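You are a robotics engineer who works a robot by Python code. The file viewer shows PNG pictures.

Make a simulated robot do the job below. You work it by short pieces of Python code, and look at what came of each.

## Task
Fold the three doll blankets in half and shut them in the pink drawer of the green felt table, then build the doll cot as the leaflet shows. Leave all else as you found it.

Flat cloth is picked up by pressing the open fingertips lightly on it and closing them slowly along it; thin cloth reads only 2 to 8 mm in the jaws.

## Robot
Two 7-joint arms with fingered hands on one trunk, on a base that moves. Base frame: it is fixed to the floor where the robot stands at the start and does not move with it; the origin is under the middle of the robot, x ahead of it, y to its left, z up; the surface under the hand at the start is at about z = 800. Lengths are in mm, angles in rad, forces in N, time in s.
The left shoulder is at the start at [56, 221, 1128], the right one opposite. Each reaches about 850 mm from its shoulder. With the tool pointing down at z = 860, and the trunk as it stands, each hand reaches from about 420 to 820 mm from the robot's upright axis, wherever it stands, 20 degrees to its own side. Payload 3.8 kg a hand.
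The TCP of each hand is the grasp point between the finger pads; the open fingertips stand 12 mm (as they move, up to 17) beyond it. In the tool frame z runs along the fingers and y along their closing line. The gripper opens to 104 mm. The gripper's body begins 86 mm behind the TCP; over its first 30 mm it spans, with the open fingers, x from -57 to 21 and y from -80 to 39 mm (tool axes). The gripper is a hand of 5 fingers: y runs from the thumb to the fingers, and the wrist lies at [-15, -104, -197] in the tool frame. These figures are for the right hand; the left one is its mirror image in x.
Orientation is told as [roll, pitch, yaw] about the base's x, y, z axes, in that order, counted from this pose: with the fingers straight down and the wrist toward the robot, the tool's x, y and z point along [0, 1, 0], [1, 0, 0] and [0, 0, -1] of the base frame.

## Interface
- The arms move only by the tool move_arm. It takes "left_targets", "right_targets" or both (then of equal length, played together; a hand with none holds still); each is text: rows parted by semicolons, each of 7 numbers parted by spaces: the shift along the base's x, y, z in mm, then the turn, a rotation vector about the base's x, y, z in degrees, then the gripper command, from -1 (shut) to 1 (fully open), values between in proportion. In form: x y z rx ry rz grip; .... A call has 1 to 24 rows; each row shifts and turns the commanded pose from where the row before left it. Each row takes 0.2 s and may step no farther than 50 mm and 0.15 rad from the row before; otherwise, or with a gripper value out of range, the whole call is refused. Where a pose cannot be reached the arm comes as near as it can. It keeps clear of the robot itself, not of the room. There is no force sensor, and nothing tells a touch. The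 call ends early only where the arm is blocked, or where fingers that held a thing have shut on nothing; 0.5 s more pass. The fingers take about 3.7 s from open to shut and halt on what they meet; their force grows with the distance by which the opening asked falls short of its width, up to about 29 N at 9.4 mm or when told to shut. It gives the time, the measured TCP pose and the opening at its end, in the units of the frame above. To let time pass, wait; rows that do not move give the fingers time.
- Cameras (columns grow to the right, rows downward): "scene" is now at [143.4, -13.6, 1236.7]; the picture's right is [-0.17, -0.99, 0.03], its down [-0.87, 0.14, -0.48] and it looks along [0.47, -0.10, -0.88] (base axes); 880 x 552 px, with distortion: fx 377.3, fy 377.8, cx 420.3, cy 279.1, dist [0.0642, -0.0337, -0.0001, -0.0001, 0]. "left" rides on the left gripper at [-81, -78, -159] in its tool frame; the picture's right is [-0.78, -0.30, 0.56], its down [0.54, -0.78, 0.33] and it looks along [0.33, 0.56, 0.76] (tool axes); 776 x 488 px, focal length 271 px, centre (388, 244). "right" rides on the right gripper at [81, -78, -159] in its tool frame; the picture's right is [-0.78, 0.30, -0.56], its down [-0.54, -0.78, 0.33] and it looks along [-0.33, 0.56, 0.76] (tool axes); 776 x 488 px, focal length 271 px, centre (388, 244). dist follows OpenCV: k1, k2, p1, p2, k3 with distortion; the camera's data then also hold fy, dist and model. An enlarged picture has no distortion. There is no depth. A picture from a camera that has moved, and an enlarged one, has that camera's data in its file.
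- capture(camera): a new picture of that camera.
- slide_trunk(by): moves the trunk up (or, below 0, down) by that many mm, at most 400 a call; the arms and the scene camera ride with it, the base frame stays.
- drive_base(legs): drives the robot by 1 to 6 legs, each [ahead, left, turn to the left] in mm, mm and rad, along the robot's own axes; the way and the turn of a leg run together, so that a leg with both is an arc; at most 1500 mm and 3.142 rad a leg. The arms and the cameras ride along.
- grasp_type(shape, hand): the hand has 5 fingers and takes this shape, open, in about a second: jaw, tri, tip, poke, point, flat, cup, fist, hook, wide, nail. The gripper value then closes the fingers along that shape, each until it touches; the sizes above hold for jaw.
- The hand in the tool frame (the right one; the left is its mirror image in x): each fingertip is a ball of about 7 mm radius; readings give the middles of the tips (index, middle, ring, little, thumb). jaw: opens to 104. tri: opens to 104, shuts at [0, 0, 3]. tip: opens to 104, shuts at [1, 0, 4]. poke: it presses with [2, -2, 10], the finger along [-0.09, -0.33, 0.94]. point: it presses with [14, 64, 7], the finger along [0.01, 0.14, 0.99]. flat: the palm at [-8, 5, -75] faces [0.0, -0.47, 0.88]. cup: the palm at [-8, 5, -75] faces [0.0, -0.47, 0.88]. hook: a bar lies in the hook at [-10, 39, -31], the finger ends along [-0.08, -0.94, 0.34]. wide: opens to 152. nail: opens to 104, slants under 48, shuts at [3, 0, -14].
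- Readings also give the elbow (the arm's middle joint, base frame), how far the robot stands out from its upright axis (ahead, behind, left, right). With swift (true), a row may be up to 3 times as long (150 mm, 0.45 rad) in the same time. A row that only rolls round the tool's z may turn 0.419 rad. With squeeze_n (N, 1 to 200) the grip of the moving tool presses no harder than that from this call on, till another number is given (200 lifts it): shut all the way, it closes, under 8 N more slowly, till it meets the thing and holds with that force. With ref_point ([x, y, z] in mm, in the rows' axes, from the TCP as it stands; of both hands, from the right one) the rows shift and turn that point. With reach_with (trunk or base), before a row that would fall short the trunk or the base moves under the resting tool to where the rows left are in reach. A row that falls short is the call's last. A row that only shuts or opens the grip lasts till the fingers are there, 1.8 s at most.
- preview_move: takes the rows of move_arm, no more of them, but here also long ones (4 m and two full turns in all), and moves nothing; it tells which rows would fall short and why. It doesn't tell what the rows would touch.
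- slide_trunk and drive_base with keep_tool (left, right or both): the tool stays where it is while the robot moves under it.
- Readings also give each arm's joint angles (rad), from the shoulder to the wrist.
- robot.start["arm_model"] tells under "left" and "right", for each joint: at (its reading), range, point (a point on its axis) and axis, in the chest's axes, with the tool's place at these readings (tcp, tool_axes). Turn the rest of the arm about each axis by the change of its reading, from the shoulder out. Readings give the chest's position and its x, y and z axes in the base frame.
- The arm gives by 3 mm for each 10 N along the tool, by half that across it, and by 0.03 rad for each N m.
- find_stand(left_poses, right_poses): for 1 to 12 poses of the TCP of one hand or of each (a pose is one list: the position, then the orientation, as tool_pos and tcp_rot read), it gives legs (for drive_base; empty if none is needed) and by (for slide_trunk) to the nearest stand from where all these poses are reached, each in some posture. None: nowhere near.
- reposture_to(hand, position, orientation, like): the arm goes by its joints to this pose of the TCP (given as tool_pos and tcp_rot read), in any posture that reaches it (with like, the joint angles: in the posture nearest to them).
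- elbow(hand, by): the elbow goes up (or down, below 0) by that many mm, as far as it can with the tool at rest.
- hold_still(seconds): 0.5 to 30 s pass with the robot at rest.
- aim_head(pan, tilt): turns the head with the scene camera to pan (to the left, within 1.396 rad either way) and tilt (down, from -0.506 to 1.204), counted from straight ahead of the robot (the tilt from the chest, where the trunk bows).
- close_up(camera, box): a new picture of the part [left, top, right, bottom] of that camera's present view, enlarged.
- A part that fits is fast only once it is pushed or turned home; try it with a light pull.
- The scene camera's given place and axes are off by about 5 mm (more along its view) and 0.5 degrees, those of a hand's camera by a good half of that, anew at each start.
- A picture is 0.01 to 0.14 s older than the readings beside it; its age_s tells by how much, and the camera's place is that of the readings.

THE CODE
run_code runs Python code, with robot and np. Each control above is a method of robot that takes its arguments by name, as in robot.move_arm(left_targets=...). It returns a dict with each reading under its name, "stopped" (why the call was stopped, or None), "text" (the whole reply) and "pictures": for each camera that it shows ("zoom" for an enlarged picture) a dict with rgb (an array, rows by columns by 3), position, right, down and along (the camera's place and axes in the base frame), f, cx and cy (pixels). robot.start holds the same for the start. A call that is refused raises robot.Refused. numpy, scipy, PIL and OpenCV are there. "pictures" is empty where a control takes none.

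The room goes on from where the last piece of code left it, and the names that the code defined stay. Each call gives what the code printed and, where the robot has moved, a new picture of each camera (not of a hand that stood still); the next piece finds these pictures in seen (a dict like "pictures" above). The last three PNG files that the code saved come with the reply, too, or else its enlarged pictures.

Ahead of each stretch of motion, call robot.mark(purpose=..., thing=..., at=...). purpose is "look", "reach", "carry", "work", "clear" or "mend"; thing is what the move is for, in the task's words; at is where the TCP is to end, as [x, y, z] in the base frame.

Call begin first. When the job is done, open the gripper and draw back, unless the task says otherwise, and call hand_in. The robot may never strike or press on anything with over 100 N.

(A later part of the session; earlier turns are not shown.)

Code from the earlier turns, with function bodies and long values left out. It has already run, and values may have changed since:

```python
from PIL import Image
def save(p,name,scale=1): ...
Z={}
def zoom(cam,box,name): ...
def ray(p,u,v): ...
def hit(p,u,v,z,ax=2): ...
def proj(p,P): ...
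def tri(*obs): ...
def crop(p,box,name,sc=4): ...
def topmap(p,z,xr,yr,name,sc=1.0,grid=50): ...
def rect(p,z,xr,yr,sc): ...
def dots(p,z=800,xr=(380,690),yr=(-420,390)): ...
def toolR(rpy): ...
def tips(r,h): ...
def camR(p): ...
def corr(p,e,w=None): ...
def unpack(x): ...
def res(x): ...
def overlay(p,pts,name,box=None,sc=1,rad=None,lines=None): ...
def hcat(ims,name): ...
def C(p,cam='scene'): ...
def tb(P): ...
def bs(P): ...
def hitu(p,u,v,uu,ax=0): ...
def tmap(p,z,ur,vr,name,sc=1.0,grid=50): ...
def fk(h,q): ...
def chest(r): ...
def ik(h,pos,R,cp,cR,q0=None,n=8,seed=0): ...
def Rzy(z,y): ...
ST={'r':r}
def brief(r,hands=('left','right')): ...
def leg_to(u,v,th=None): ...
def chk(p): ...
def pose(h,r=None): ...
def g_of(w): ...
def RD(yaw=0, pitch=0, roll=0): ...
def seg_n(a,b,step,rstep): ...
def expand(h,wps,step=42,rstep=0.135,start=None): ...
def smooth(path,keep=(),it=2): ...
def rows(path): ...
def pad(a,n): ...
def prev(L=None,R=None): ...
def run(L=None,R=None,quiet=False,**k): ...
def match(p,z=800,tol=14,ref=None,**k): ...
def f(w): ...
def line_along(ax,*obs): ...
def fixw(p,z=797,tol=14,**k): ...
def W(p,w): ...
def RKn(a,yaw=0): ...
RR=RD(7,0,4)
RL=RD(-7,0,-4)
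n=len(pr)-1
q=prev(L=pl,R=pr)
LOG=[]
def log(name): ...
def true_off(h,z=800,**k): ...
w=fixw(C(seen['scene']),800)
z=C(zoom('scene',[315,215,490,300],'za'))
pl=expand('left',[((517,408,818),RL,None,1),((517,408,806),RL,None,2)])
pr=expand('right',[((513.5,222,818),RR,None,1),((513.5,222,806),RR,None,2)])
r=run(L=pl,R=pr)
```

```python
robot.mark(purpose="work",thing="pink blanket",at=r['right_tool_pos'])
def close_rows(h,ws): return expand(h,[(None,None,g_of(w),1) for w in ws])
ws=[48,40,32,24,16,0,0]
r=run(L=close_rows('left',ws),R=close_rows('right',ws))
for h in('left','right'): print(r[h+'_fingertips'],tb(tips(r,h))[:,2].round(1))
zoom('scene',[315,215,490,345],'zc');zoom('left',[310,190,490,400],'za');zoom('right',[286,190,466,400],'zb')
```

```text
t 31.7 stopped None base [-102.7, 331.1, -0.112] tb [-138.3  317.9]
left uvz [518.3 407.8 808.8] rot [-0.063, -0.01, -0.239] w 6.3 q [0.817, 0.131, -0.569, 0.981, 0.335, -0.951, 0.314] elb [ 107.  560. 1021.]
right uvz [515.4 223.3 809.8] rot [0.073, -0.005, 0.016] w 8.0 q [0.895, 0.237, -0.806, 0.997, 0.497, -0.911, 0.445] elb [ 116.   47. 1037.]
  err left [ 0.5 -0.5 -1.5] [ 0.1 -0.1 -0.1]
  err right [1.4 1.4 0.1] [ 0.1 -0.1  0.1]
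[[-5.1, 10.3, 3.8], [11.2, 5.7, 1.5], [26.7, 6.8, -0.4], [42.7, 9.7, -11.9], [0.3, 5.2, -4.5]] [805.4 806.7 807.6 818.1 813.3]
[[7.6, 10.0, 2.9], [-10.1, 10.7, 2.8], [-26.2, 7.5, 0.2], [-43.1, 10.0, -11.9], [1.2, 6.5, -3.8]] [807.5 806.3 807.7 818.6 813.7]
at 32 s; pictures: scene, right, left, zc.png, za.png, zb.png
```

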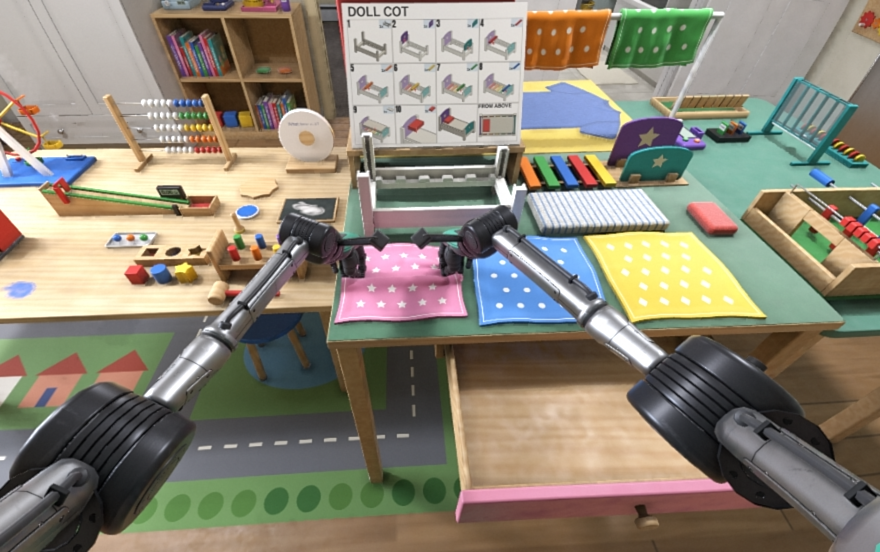

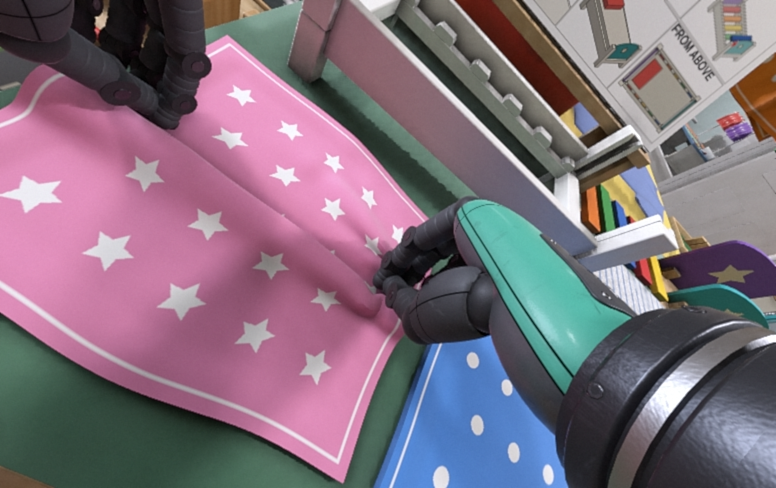

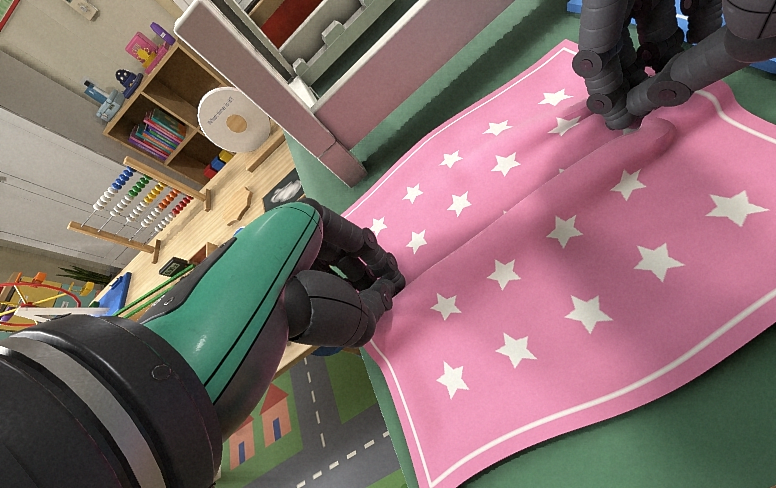

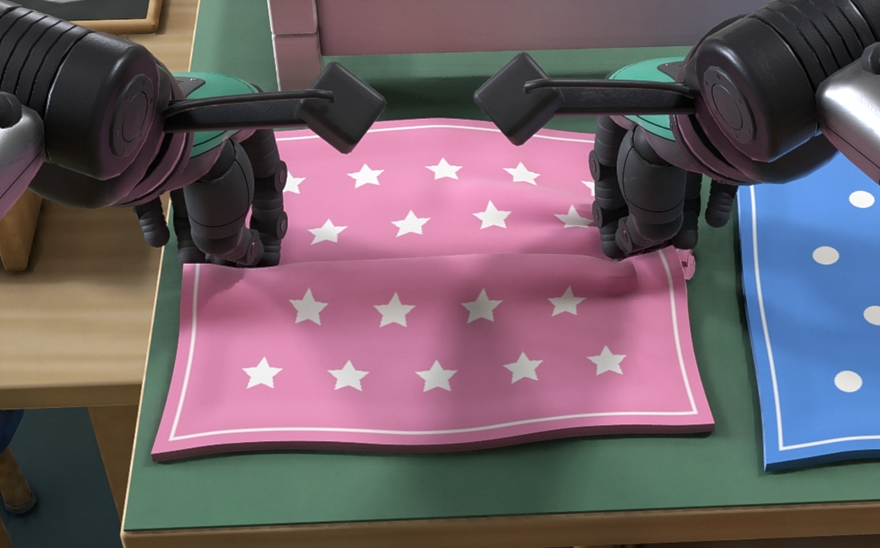

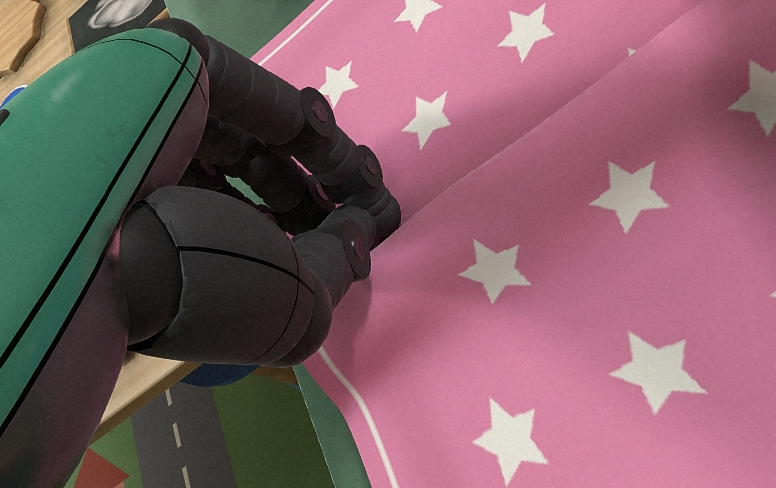

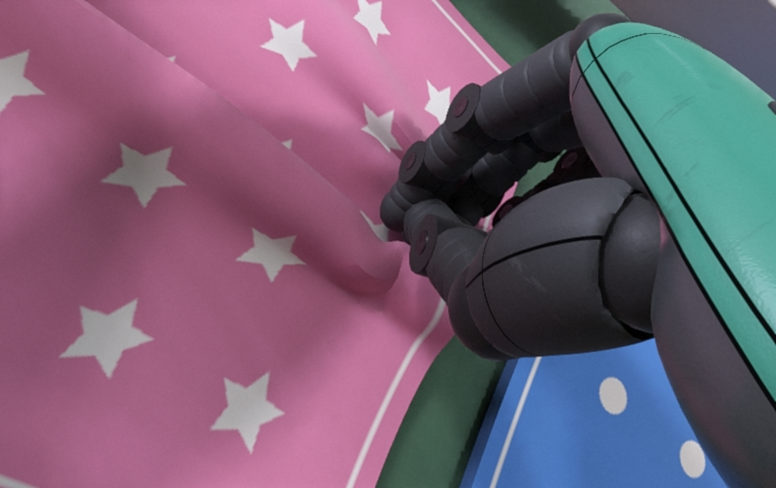

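```python
pL,_=pose('left');pR,_=pose('right')
robot.mark(purpose="work",thing="pink blanket",at=bs(pR+[0,0,150]).tolist())
r=run(L=expand('left',[(pL+[0,0,34],None,None,4)]),R=expand('right',[(pR+[0,0,34],None,None,4)]))
for h in('left','right'): print(r[h+'_fingertips'],tb(tips(r,h))[:,2].round(1))
zoom('scene',[315,205,490,345],'zc');zoom('left',[310,190,490,400],'za');zoom('right',[286,190,466,400],'zb')
```

```text
t 33.0 stopped stopped in row 4 (left hand): the held thing left the tool; the commanded pose is now the measured one base [-102.7, 331.1, -0.112] tb [-138.3  317.9]
left uvz [517.2 408.5 834.3] rot [-0.064, -0.003, -0.236] w 0.0 q [0.824, 0.148, -0.559, 1.058, 0.34, -1.031, 0.325] elb [ 108.  564. 1023.]
right uvz [514.  221.7 834.3] rot [0.072, 0.002, 0.014] w 0.0 q [0.906, 0.262, -0.792, 1.072, 0.506, -0.988, 0.456] elb [ 116.   40. 1041.]
  err left [-1.1  0.7 -8.5] [-0.   0.4  0.2]
  err right [-1.3 -1.6 -9.5] [-0.1  0.4 -0.1]
[[-6.3, 4.1, 4.7], [10.6, 0.8, 4.4], [27.2, 0.4, -0.2], [43.3, 2.0, -12.0], [1.1, 3.2, 2.0]] [830.  829.2 832.8 843.5 832.2]
[[5.9, 9.1, 5.1], [-11.4, 6.6, 4.1], [-28.0, 1.1, 0.1], [-42.3, 2.0, -12.4], [-0.2, 3.4, 0.2]] [829.6 829.4 832.2 843.6 834.1]
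at 33 s; pictures: scene, right, left, zc.png, za.png, zb.png
```

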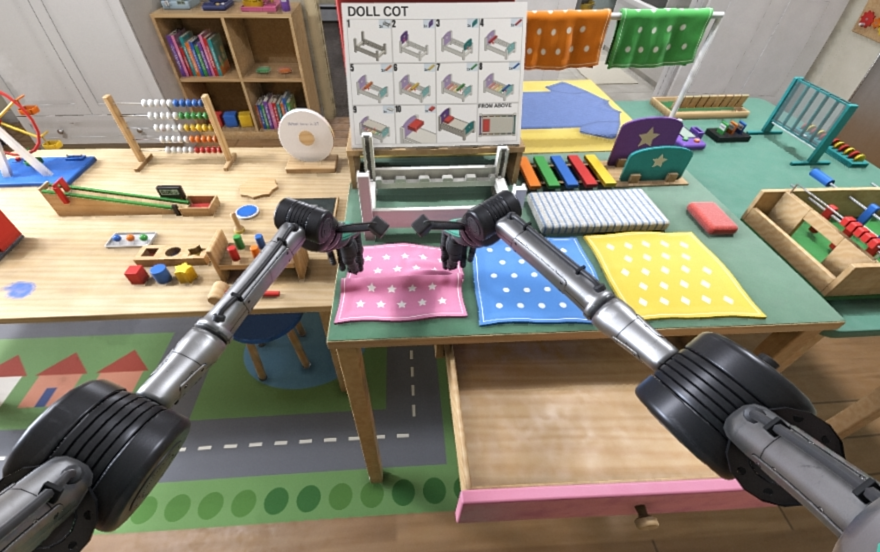

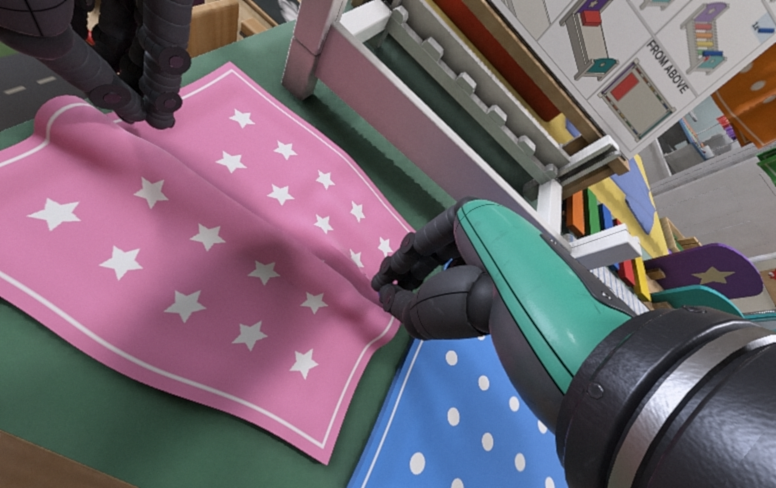

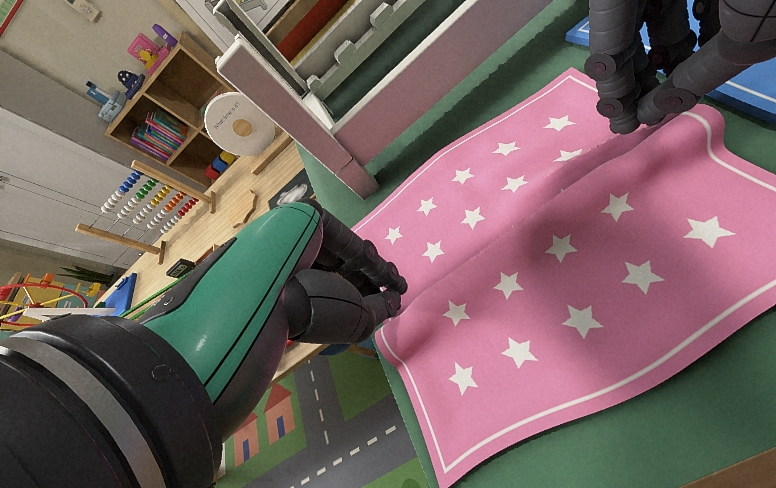

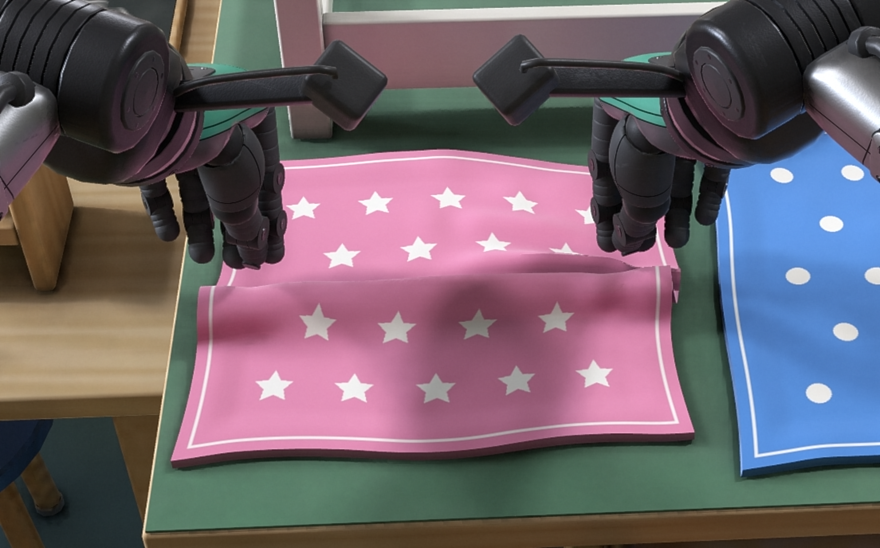

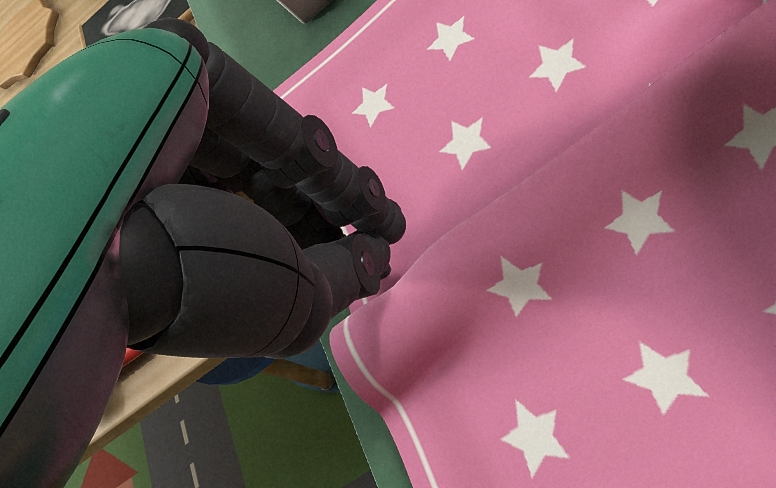

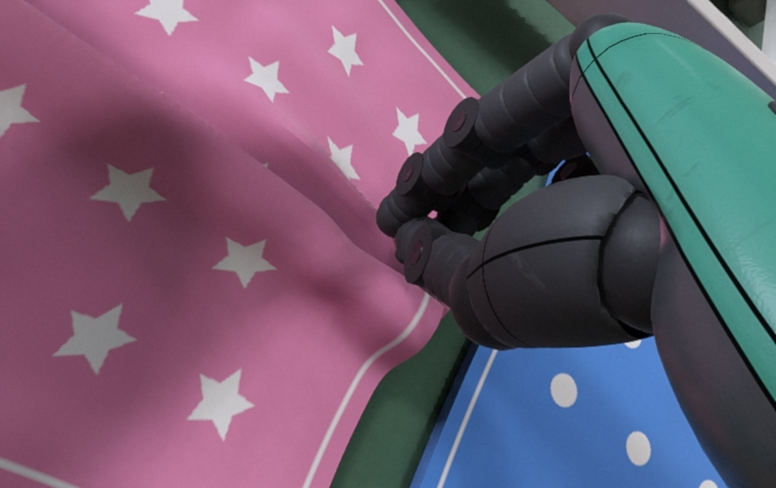

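```python
log('pink ridge')
za=C(zoom('right',[20,20,220,170],'za'),'right');zb=C(zoom('left',[560,20,760,170],'zb'),'left')
tmap(C(seen['scene']),800,(350,700),(150,480),'m0.png',2.5,25)
```

```text
at 33 s; pictures: za.png, zb.png, m0.png
```

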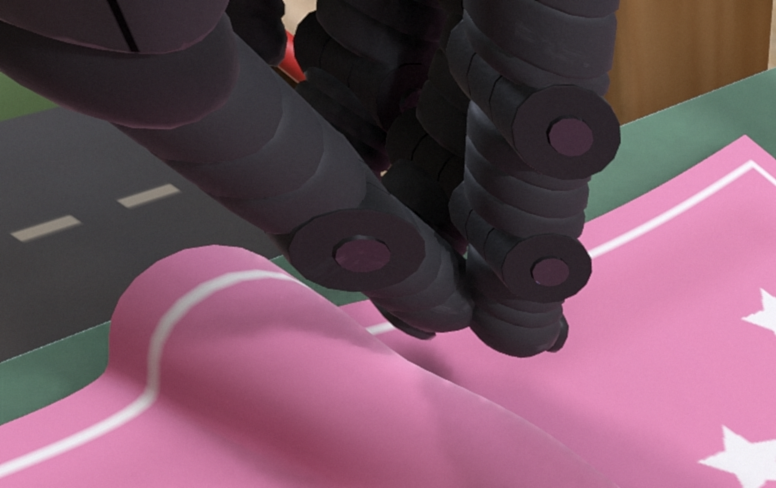

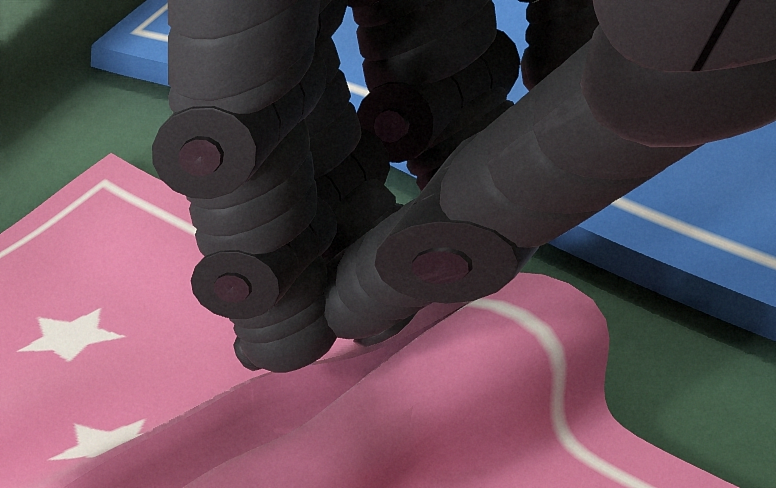

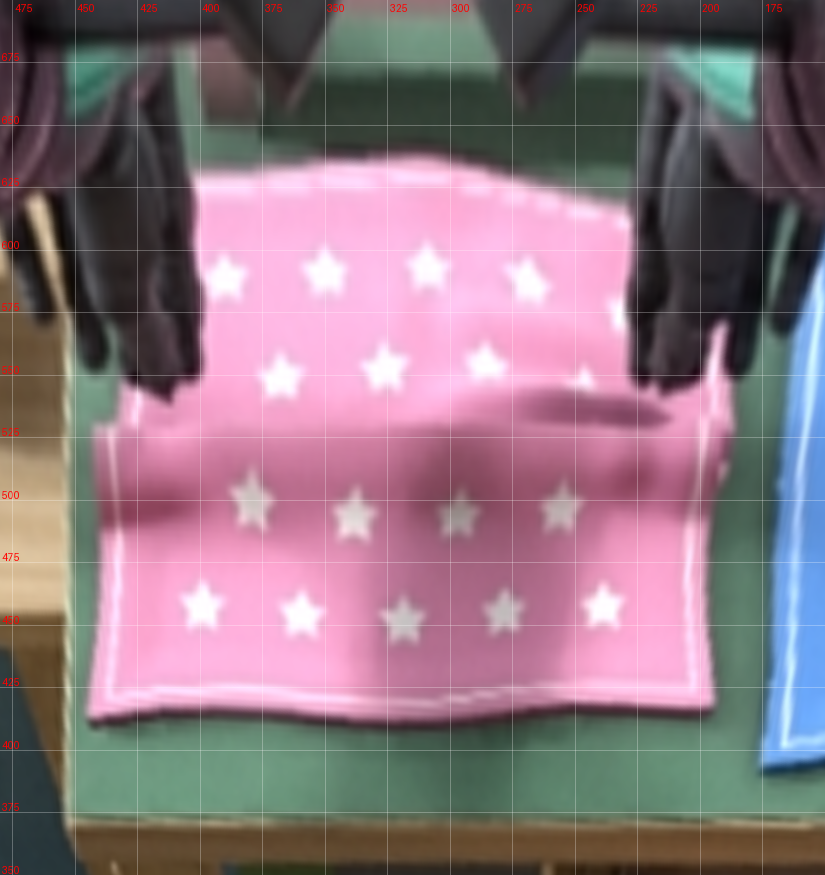

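```python
robot.mark(purpose="mend",thing="pink blanket",at=bs([513,224,808]).tolist())
def both(wl,wr,**k): return run(L=expand('left',wl),R=expand('right',wr),**k)
def tipz():
    for h in('left','right'): print(h,ST['r'][h+'_fingertips'],tb(tips(ST['r'],h))[:,2].round(1))
r=both([(None,None,g_of(52),1),((520,407,820),RL,None,1),((520,407,808),None,None,2)],[(None,None,g_of(50),1),((513,224,820),RR,None,1),((513,224,808),None,None,2)]);tipz()
ws=[45,39,33,27,21]
r=run(L=close_rows('left',ws),R=close_rows('right',ws));tipz()
def look3():
    zoom('right',[0,0,230,170],'za');zoom('left',[546,0,776,170],'zb')
    a=zoom('left',[310,190,490,400],'zc');b=zoom('right',[286,190,466,400],'zd')
    hcat([Image.open('za.png'),Image.open('zb.png')],'a.png');hcat([Image.open('zc.png'),Image.open('zd.png')],'b.png')
    m=(np.array(ST['r']['left_tool_pos'])+ST['r']['right_tool_pos'])/2;k=proj(C(robot.capture(camera='scene')['pictures']['scene']),m-[0,0,30])
    zoom('scene',[int(k[0]-105),int(k[1]-65),int(k[0]+105),int(k[1]+65)],'ze')
look3()
```

```text
t 35.5 stopped None base [-102.7, 331.1, -0.112] tb [-138.3  317.9]
left uvz [520.8 406.7 810.6] rot [-0.07, -0.005, -0.232] w 52.1 q [0.831, 0.119, -0.562, 0.955, 0.337, -0.949, 0.312] elb [ 110.  556. 1025.]
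right uvz [513.1 224.4 810.6] rot [0.074, -0.002, 0.014] w 50.0 q [0.89, 0.234, -0.799, 1.004, 0.49, -0.923, 0.447] elb [ 114.   48. 1037.]
  err left [ 0.8 -0.3  2.6] [-0.  -0.3 -0. ]
  err right [0.1 0.4 2.6] [ 0.3 -0.1  0.1]
left [[-5.8, 33.1, 3.7], [11.1, 32.8, 3.8], [26.5, 34.1, 0.5], [42.2, 34.6, -12.1], [0.5, -34.2, 2.8]] [807.5 806.2 808.4 819.9 807.6]
right [[6.4, 31.2, 4.3], [-11.4, 31.5, 4.0], [-28.0, 32.2, 0.3], [-43.2, 35.1, -12.8], [-0.1, -32.8, 2.9]] [806.8 805.8 808.3 820.2 807.6]
t 37.2 stopped None base [-102.7, 331.1, -0.112] tb [-138.3  317.9]
left uvz [521.7 406.1 810.2] rot [-0.07, -0.007, -0.234] w 18.5 q [0.831, 0.119, -0.562, 0.955, 0.335, -0.948, 0.311] elb [ 110.  556. 1025.]
right uvz [513.7 224.4 809.5] rot [0.071, 0.0, 0.014] w 19.9 q [0.89, 0.234, -0.799, 1.004, 0.489, -0.922, 0.449] elb [ 114.   48. 1036.]
  err left [ 1.  -0.6 -0.4] [-0.  -0.1 -0.1]
  err right [ 0.6 -0.  -1.1] [-0.2  0.1 -0. ]
left [[-6.2, 13.0, 3.8], [10.5, 18.0, 4.1], [26.9, 13.1, 0.8], [43.1, 13.6, -11.1], [-0.8, -8.0, 1.5]] [806.9 805.5 807.6 818.4 808.7]
right [[5.6, 13.7, 3.0], [-10.7, 17.7, 2.2], [-28.0, 14.0, 1.0], [-43.1, 13.9, -12.5], [1.5, -7.2, 0.2]] [806.9 806.5 806.5 818.9 809.4]
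at 38 s; pictures: scene, right, left, a.png, b.png, ze.png
```

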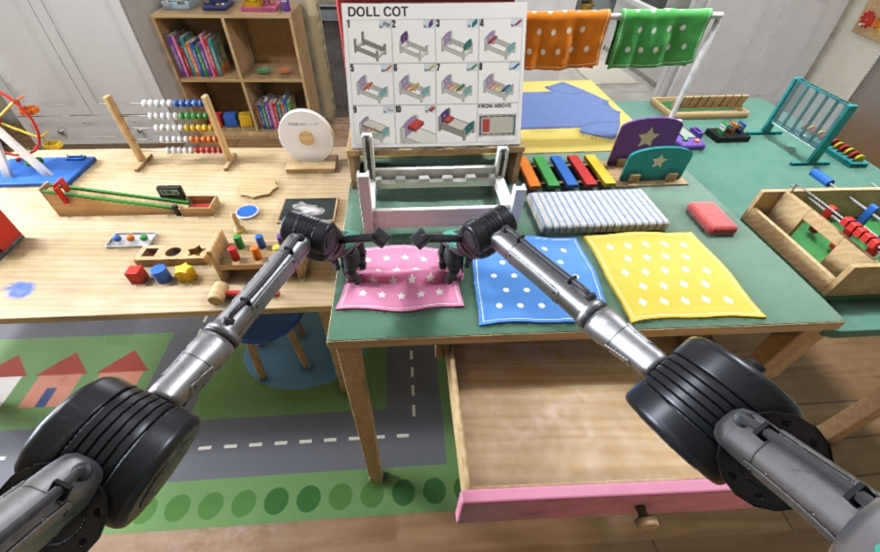

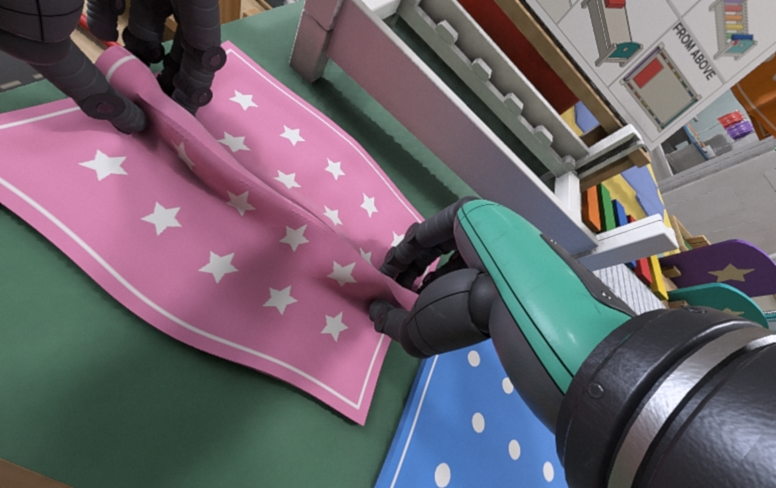

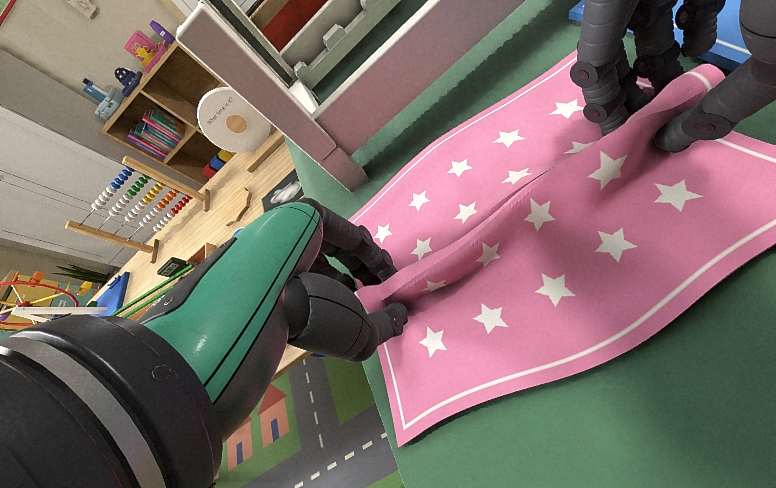

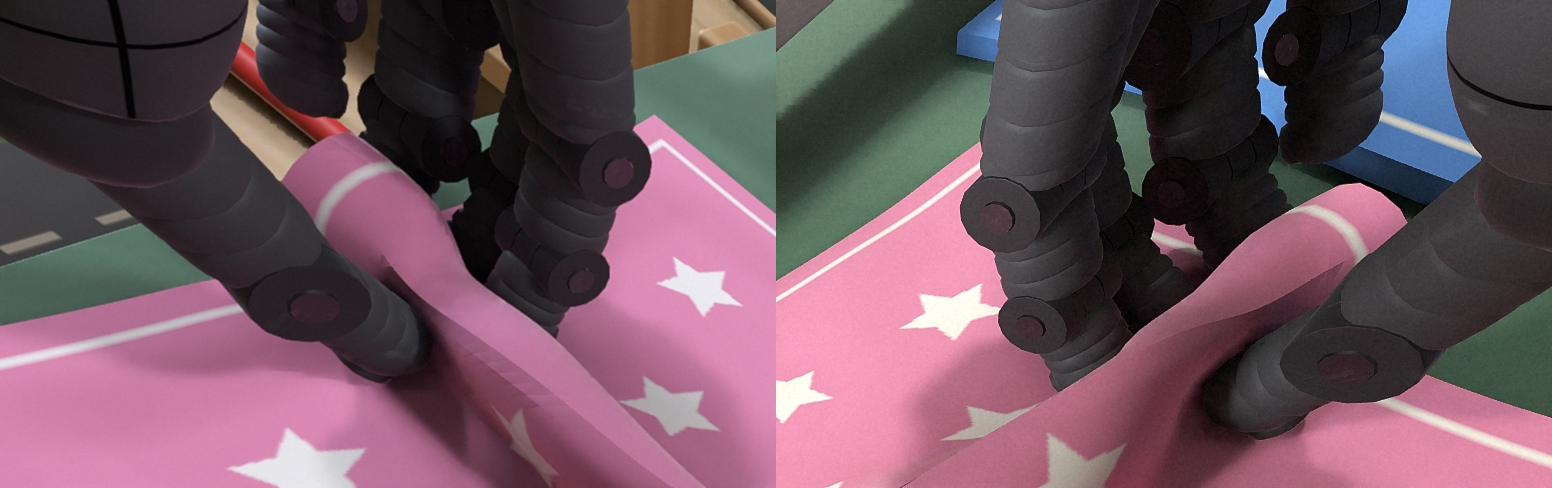

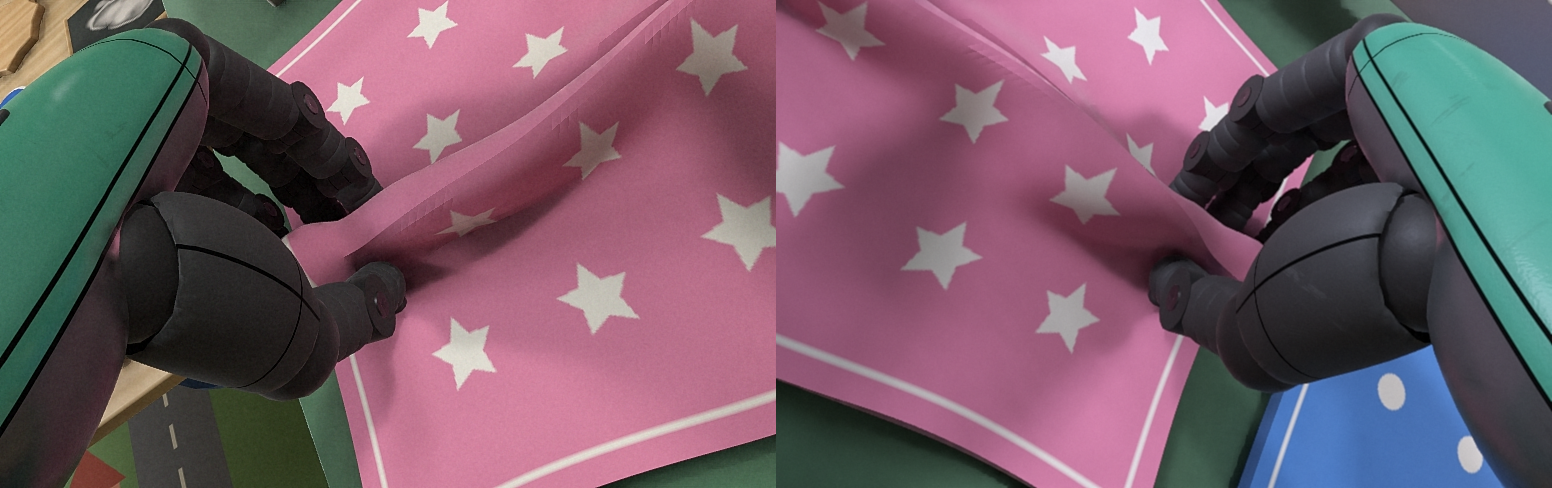

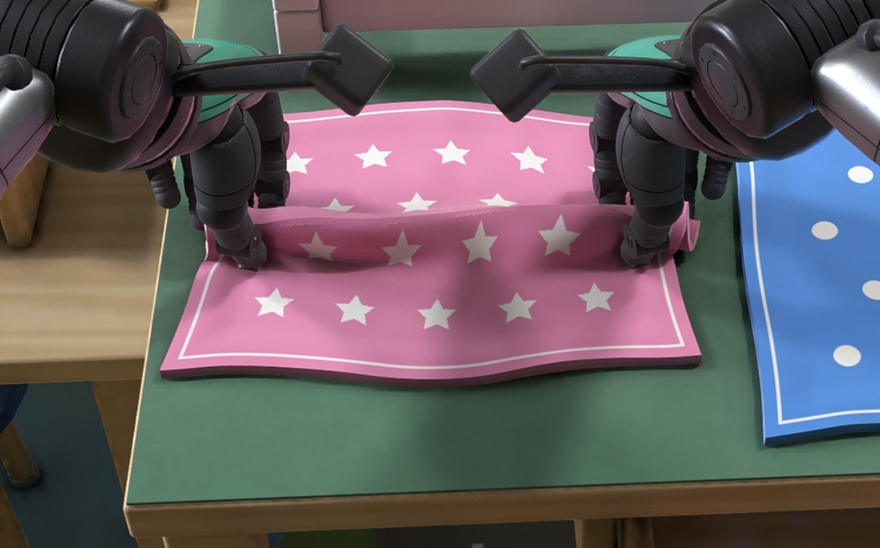

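```python
pL,_=pose('left');pR,_=pose('right')
robot.mark(purpose="work",thing="pink blanket",at=bs(pR+[0,0,150]).tolist())
r=both([(pL+[0,0,28],None,None,3)],[(pR+[0,0,28],None,None,3)]);tipz();look3()
```

```text
t 38.9 stopped None base [-102.7, 331.1, -0.112] tb [-138.3  317.9]
left uvz [519.9 406.9 835.5] rot [-0.069, 0.0, -0.23] w 12.9 q [0.834, 0.138, -0.552, 1.04, 0.339, -1.031, 0.325] elb [ 110.  562. 1025.]
right uvz [512.5 223.6 836.2] rot [0.071, 0.001, 0.014] w 19.2 q [0.901, 0.258, -0.784, 1.084, 0.497, -1.0, 0.459] elb [ 115.   41. 1040.]
  err left [-1.8  0.8 -2.7] [0.1 0.4 0.2]
  err right [-1.2 -0.8 -1.3] [-0.   0.1 -0. ]
left [[-5.6, 12.9, 4.2], [10.9, 13.1, 4.2], [27.5, 7.5, 1.0], [42.5, 10.1, -11.8], [-1.1, -13.6, 3.0]] [831.7 830.6 832.6 844.3 832.6]
right [[6.0, 15.0, 2.7], [-11.0, 16.3, 3.8], [-28.1, 11.4, 1.8], [-42.9, 12.8, -12.3], [-0.1, -15.4, 1.0]] [833.9 831.6 832.4 845.4 835.2]
at 39 s; pictures: scene, right, left, a.png, b.png, ze.png
```

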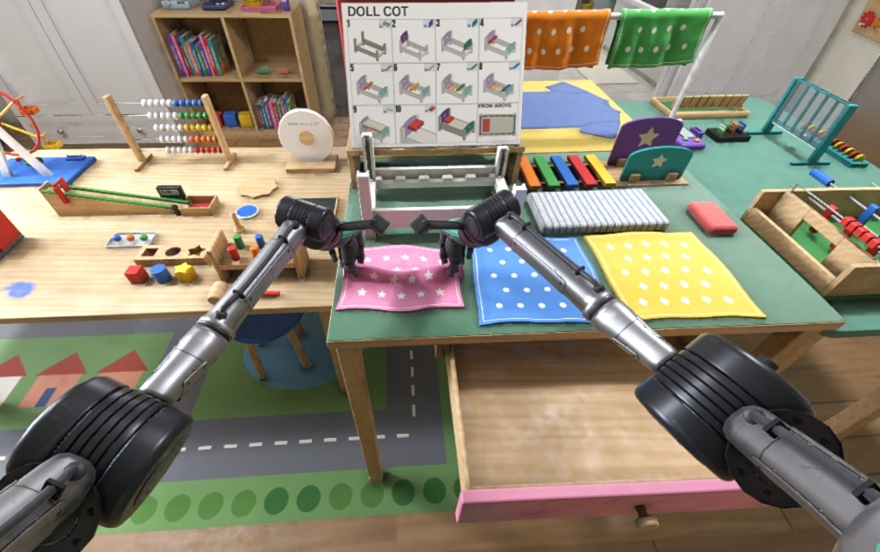

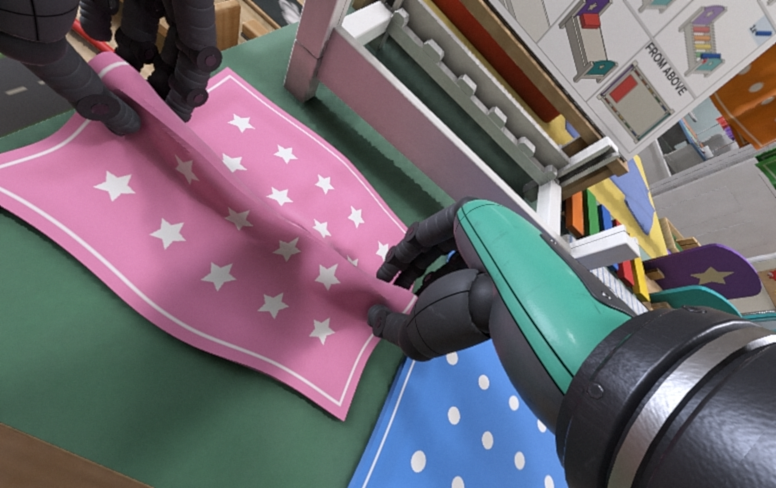

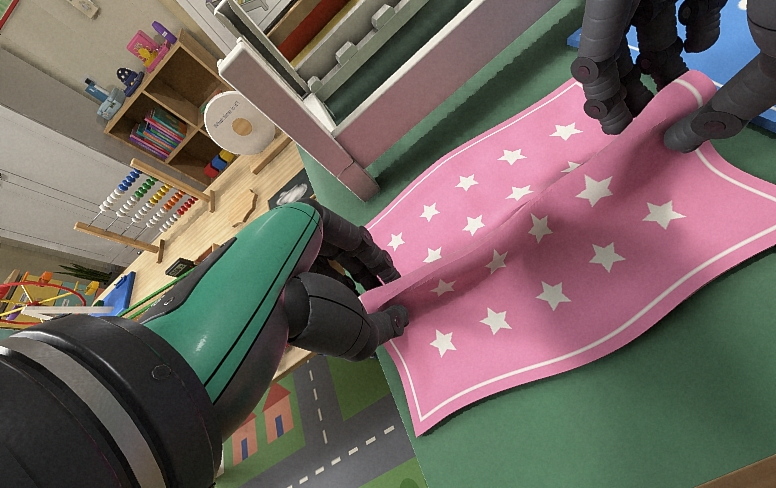

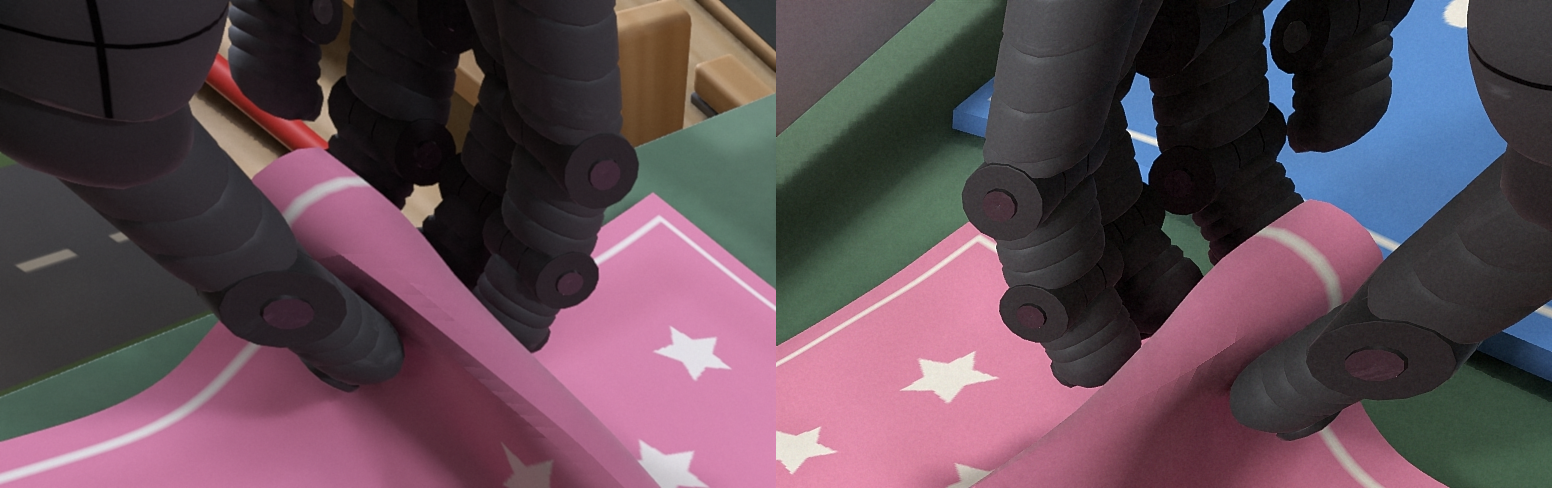

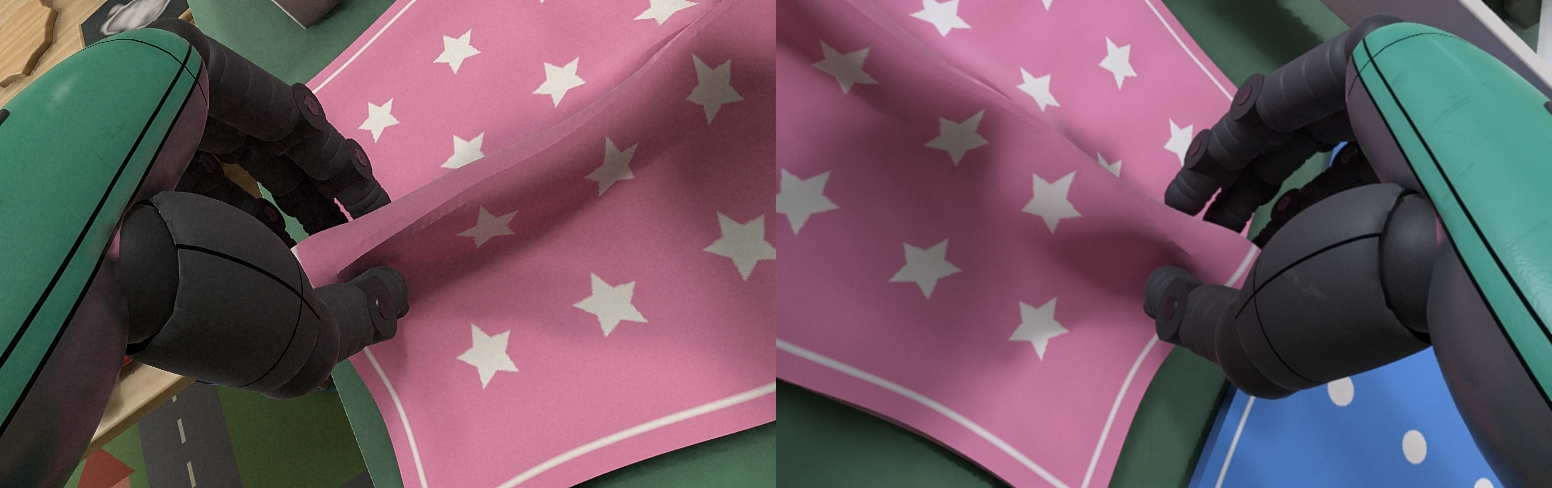

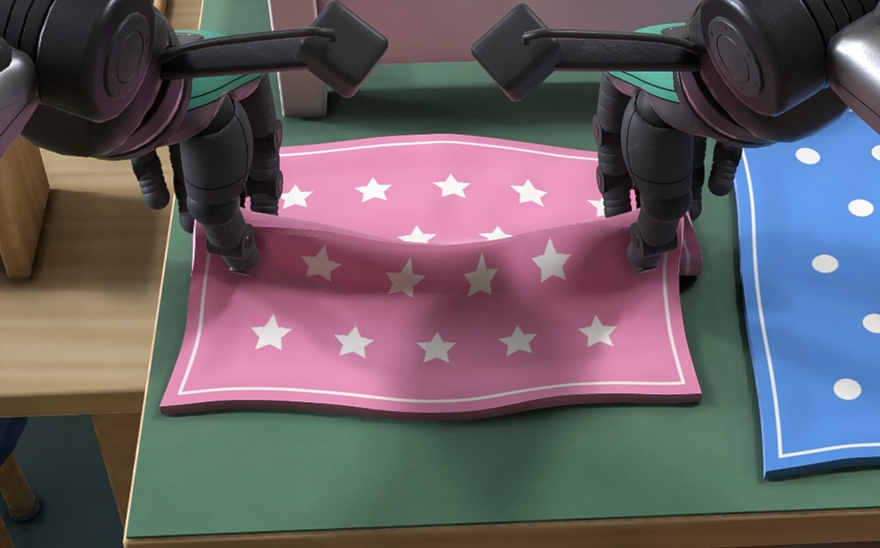

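```python
cs,cl,crr=C(seen['scene']),C(seen['left'],'left'),C(seen['right'],'right')
ze=C(Z['ze'])
def t3(*o):
    X,e=tri(*o);return tb(X).round(1),e.round(1)
print('row1',[t3((ze,*a),(cl,*b),(crr,*c)) for a,b,c in[((271,332),(442,344),(115,187)),((435,347),(551,295),(218,277)),((597,331),(663,215),(321,331))]])
print('row2',[t3((ze,*a),(cl,*b),(crr,*c)) for a,b,c in[((320,263),(444,287),(184,168)),((406,277),(496,260),(237,218)),((481,275),(539,227),(286,249)),((550,260),(595,191),(326,276))]])
print('row4',[t3((cl,*b),(crr,*c)) for b,c in[((433,256),(231,163)),((474,224),(279,196)),((520,193),(321,228))]])
print('row5',[t3((ze,*a),(cl,*b),(crr,*c)) for a,b,c in[((296,195),(395,241),(240,124)),((373,188),(429,212),(285,153)),((451,185),(466,182),(324,184)),((528,191),(512,157),(356,216))]])
print('near corners',tb(hit(ze,161,404,800)),tb(hit(ze,701,393,800)))
print('far corners',tb(hit(crr,229,68,800)),tb(hit(cl,583,80,800)))
zaa=C(Z['za'],'right');zbb=C(Z['zb'],'left');zcc=C(Z['zc'],'left');zdd=C(Z['zd'],'right')
print('apex L',hitu(zaa,345,185,432,1),'apex R',hitu(zbb,1290-776,232,202,1))
zoom('scene',[425,235,485,295],'za');zoom('scene',[325,235,385,295],'zb')
```

```text
row1 [(array([481.7, 396.2, 805.9]), array([0.7, 1.8, 1.8])), (array([471.6, 319.3, 802.1]), array([0.9, 1.8, 2. ])), (array([477. , 242.5, 802.7]), array([1.4, 1.4, 0.9]))]
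row2 [(array([506.8, 371.9, 826.7]), array([0.2, 0.8, 0.7])), (array([505.1, 332.8, 816.7]), array([1.3, 1.5, 1.4])), (array([509.9, 296.7, 810.5]), array([1.5, 1.4, 1.4])), (array([503.9, 263.7, 824.5]), array([1.6, 1.1, 0.9]))]
row4 [(array([544.7, 369.2, 801.4]), array([1., 1.])), (array([545.9, 327.8, 802.3]), array([0.7, 0.7])), (array([545.1, 286.9, 801.5]), array([0., 0.]))]
row5 [(array([577.6, 388.5, 805.2]), array([0.9, 1.6, 2.1])), (array([581.7, 349.2, 804.9]), array([0.8, 0.9, 0.7])), (array([584.1, 308.8, 802.6]), array([1.1, 0.9, 1.2])), (array([576.6, 269.3, 803.1]), array([1.4, 1.4, 0.2]))]
near corners [445.501 444.481 800.   ] [439.688 196.704 800.   ]
far corners [620.165 433.53  800.   ] [595.182 189.912 800.   ]
apex L [530.332 432.    838.067] apex R [519.03 202.   841.76]
at 39 s; pictures: za.png, zb.png
```

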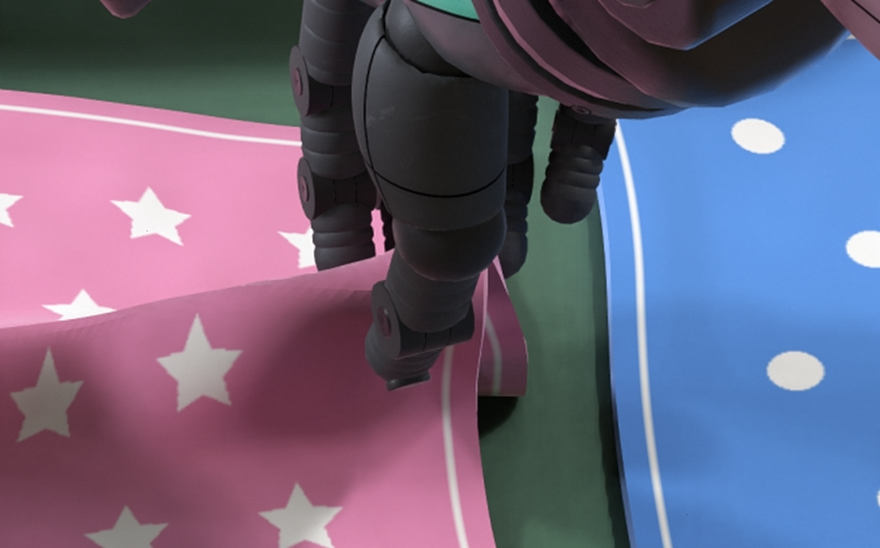

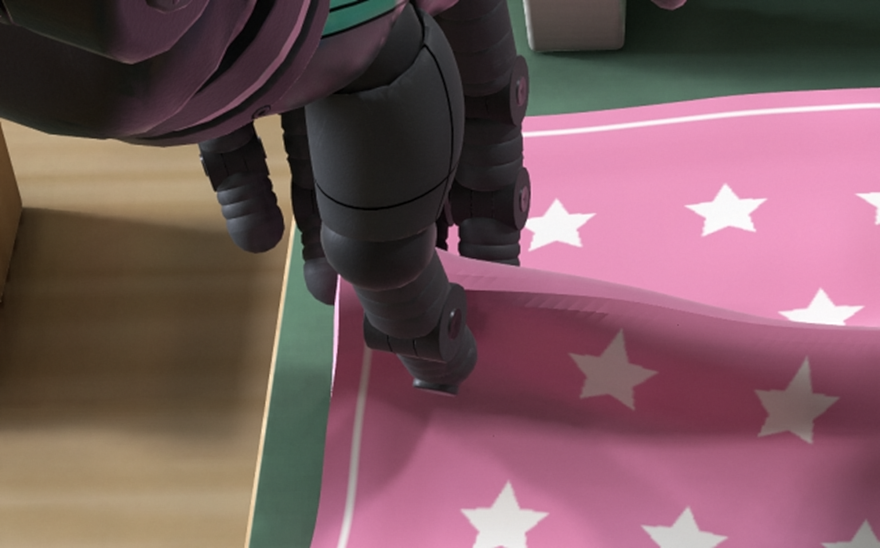

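```python
robot.mark(purpose="mend",thing="pink blanket",at=bs([507,224,808]).tolist())
ws=[30,40,50,60,70,80]
r=both([((513,407,808.5),None,None,3)]+[(None,None,g_of(w),1) for w in ws],[((507,224,808.5),None,None,3)]+[(None,None,g_of(w),1) for w in ws]);tipz();look3()
tmap(C(robot.capture(camera='scene')['pictures']['scene']),800,(350,700),(150,480),'m0.png',2.5,25)
```

```text
t 43.8 stopped None base [-102.6, 331.1, -0.112] tb [-138.2  317.9]
left uvz [513.1 407.1 811. ] rot [-0.07, -0.004, -0.232] w 81.9 q [0.799, 0.134, -0.559, 1.018, 0.326, -0.976, 0.325] elb [ 103.  561. 1018.]
right uvz [507.6 223.9 810.6] rot [0.072, -0.004, 0.012] w 81.5 q [0.866, 0.25, -0.792, 1.051, 0.473, -0.939, 0.463] elb [ 110.   43. 1032.]
  err left [0.1 0.1 2.5] [-0.1 -0.2 -0.1]
  err right [ 0.6 -0.1  2.1] [ 0.1 -0.3 -0.1]
left [[-6.2, 42.0, 5.0], [11.1, 46.6, 4.6], [28.0, 43.2, 0.0], [42.5, 42.8, -11.6], [-0.1, -42.1, 3.9]] [806.6 805.8 809.2 819.8 806.9]
right [[6.4, 41.7, 5.4], [-10.5, 50.3, 4.3], [-28.3, 43.9, 0.4], [-42.2, 43.2, -12.1], [0.6, -42.3, 4.2]] [805.8 805.8 808.3 819.8 806.3]
at 44 s; pictures: scene, right, left, b.png, ze.png, m0.png
```

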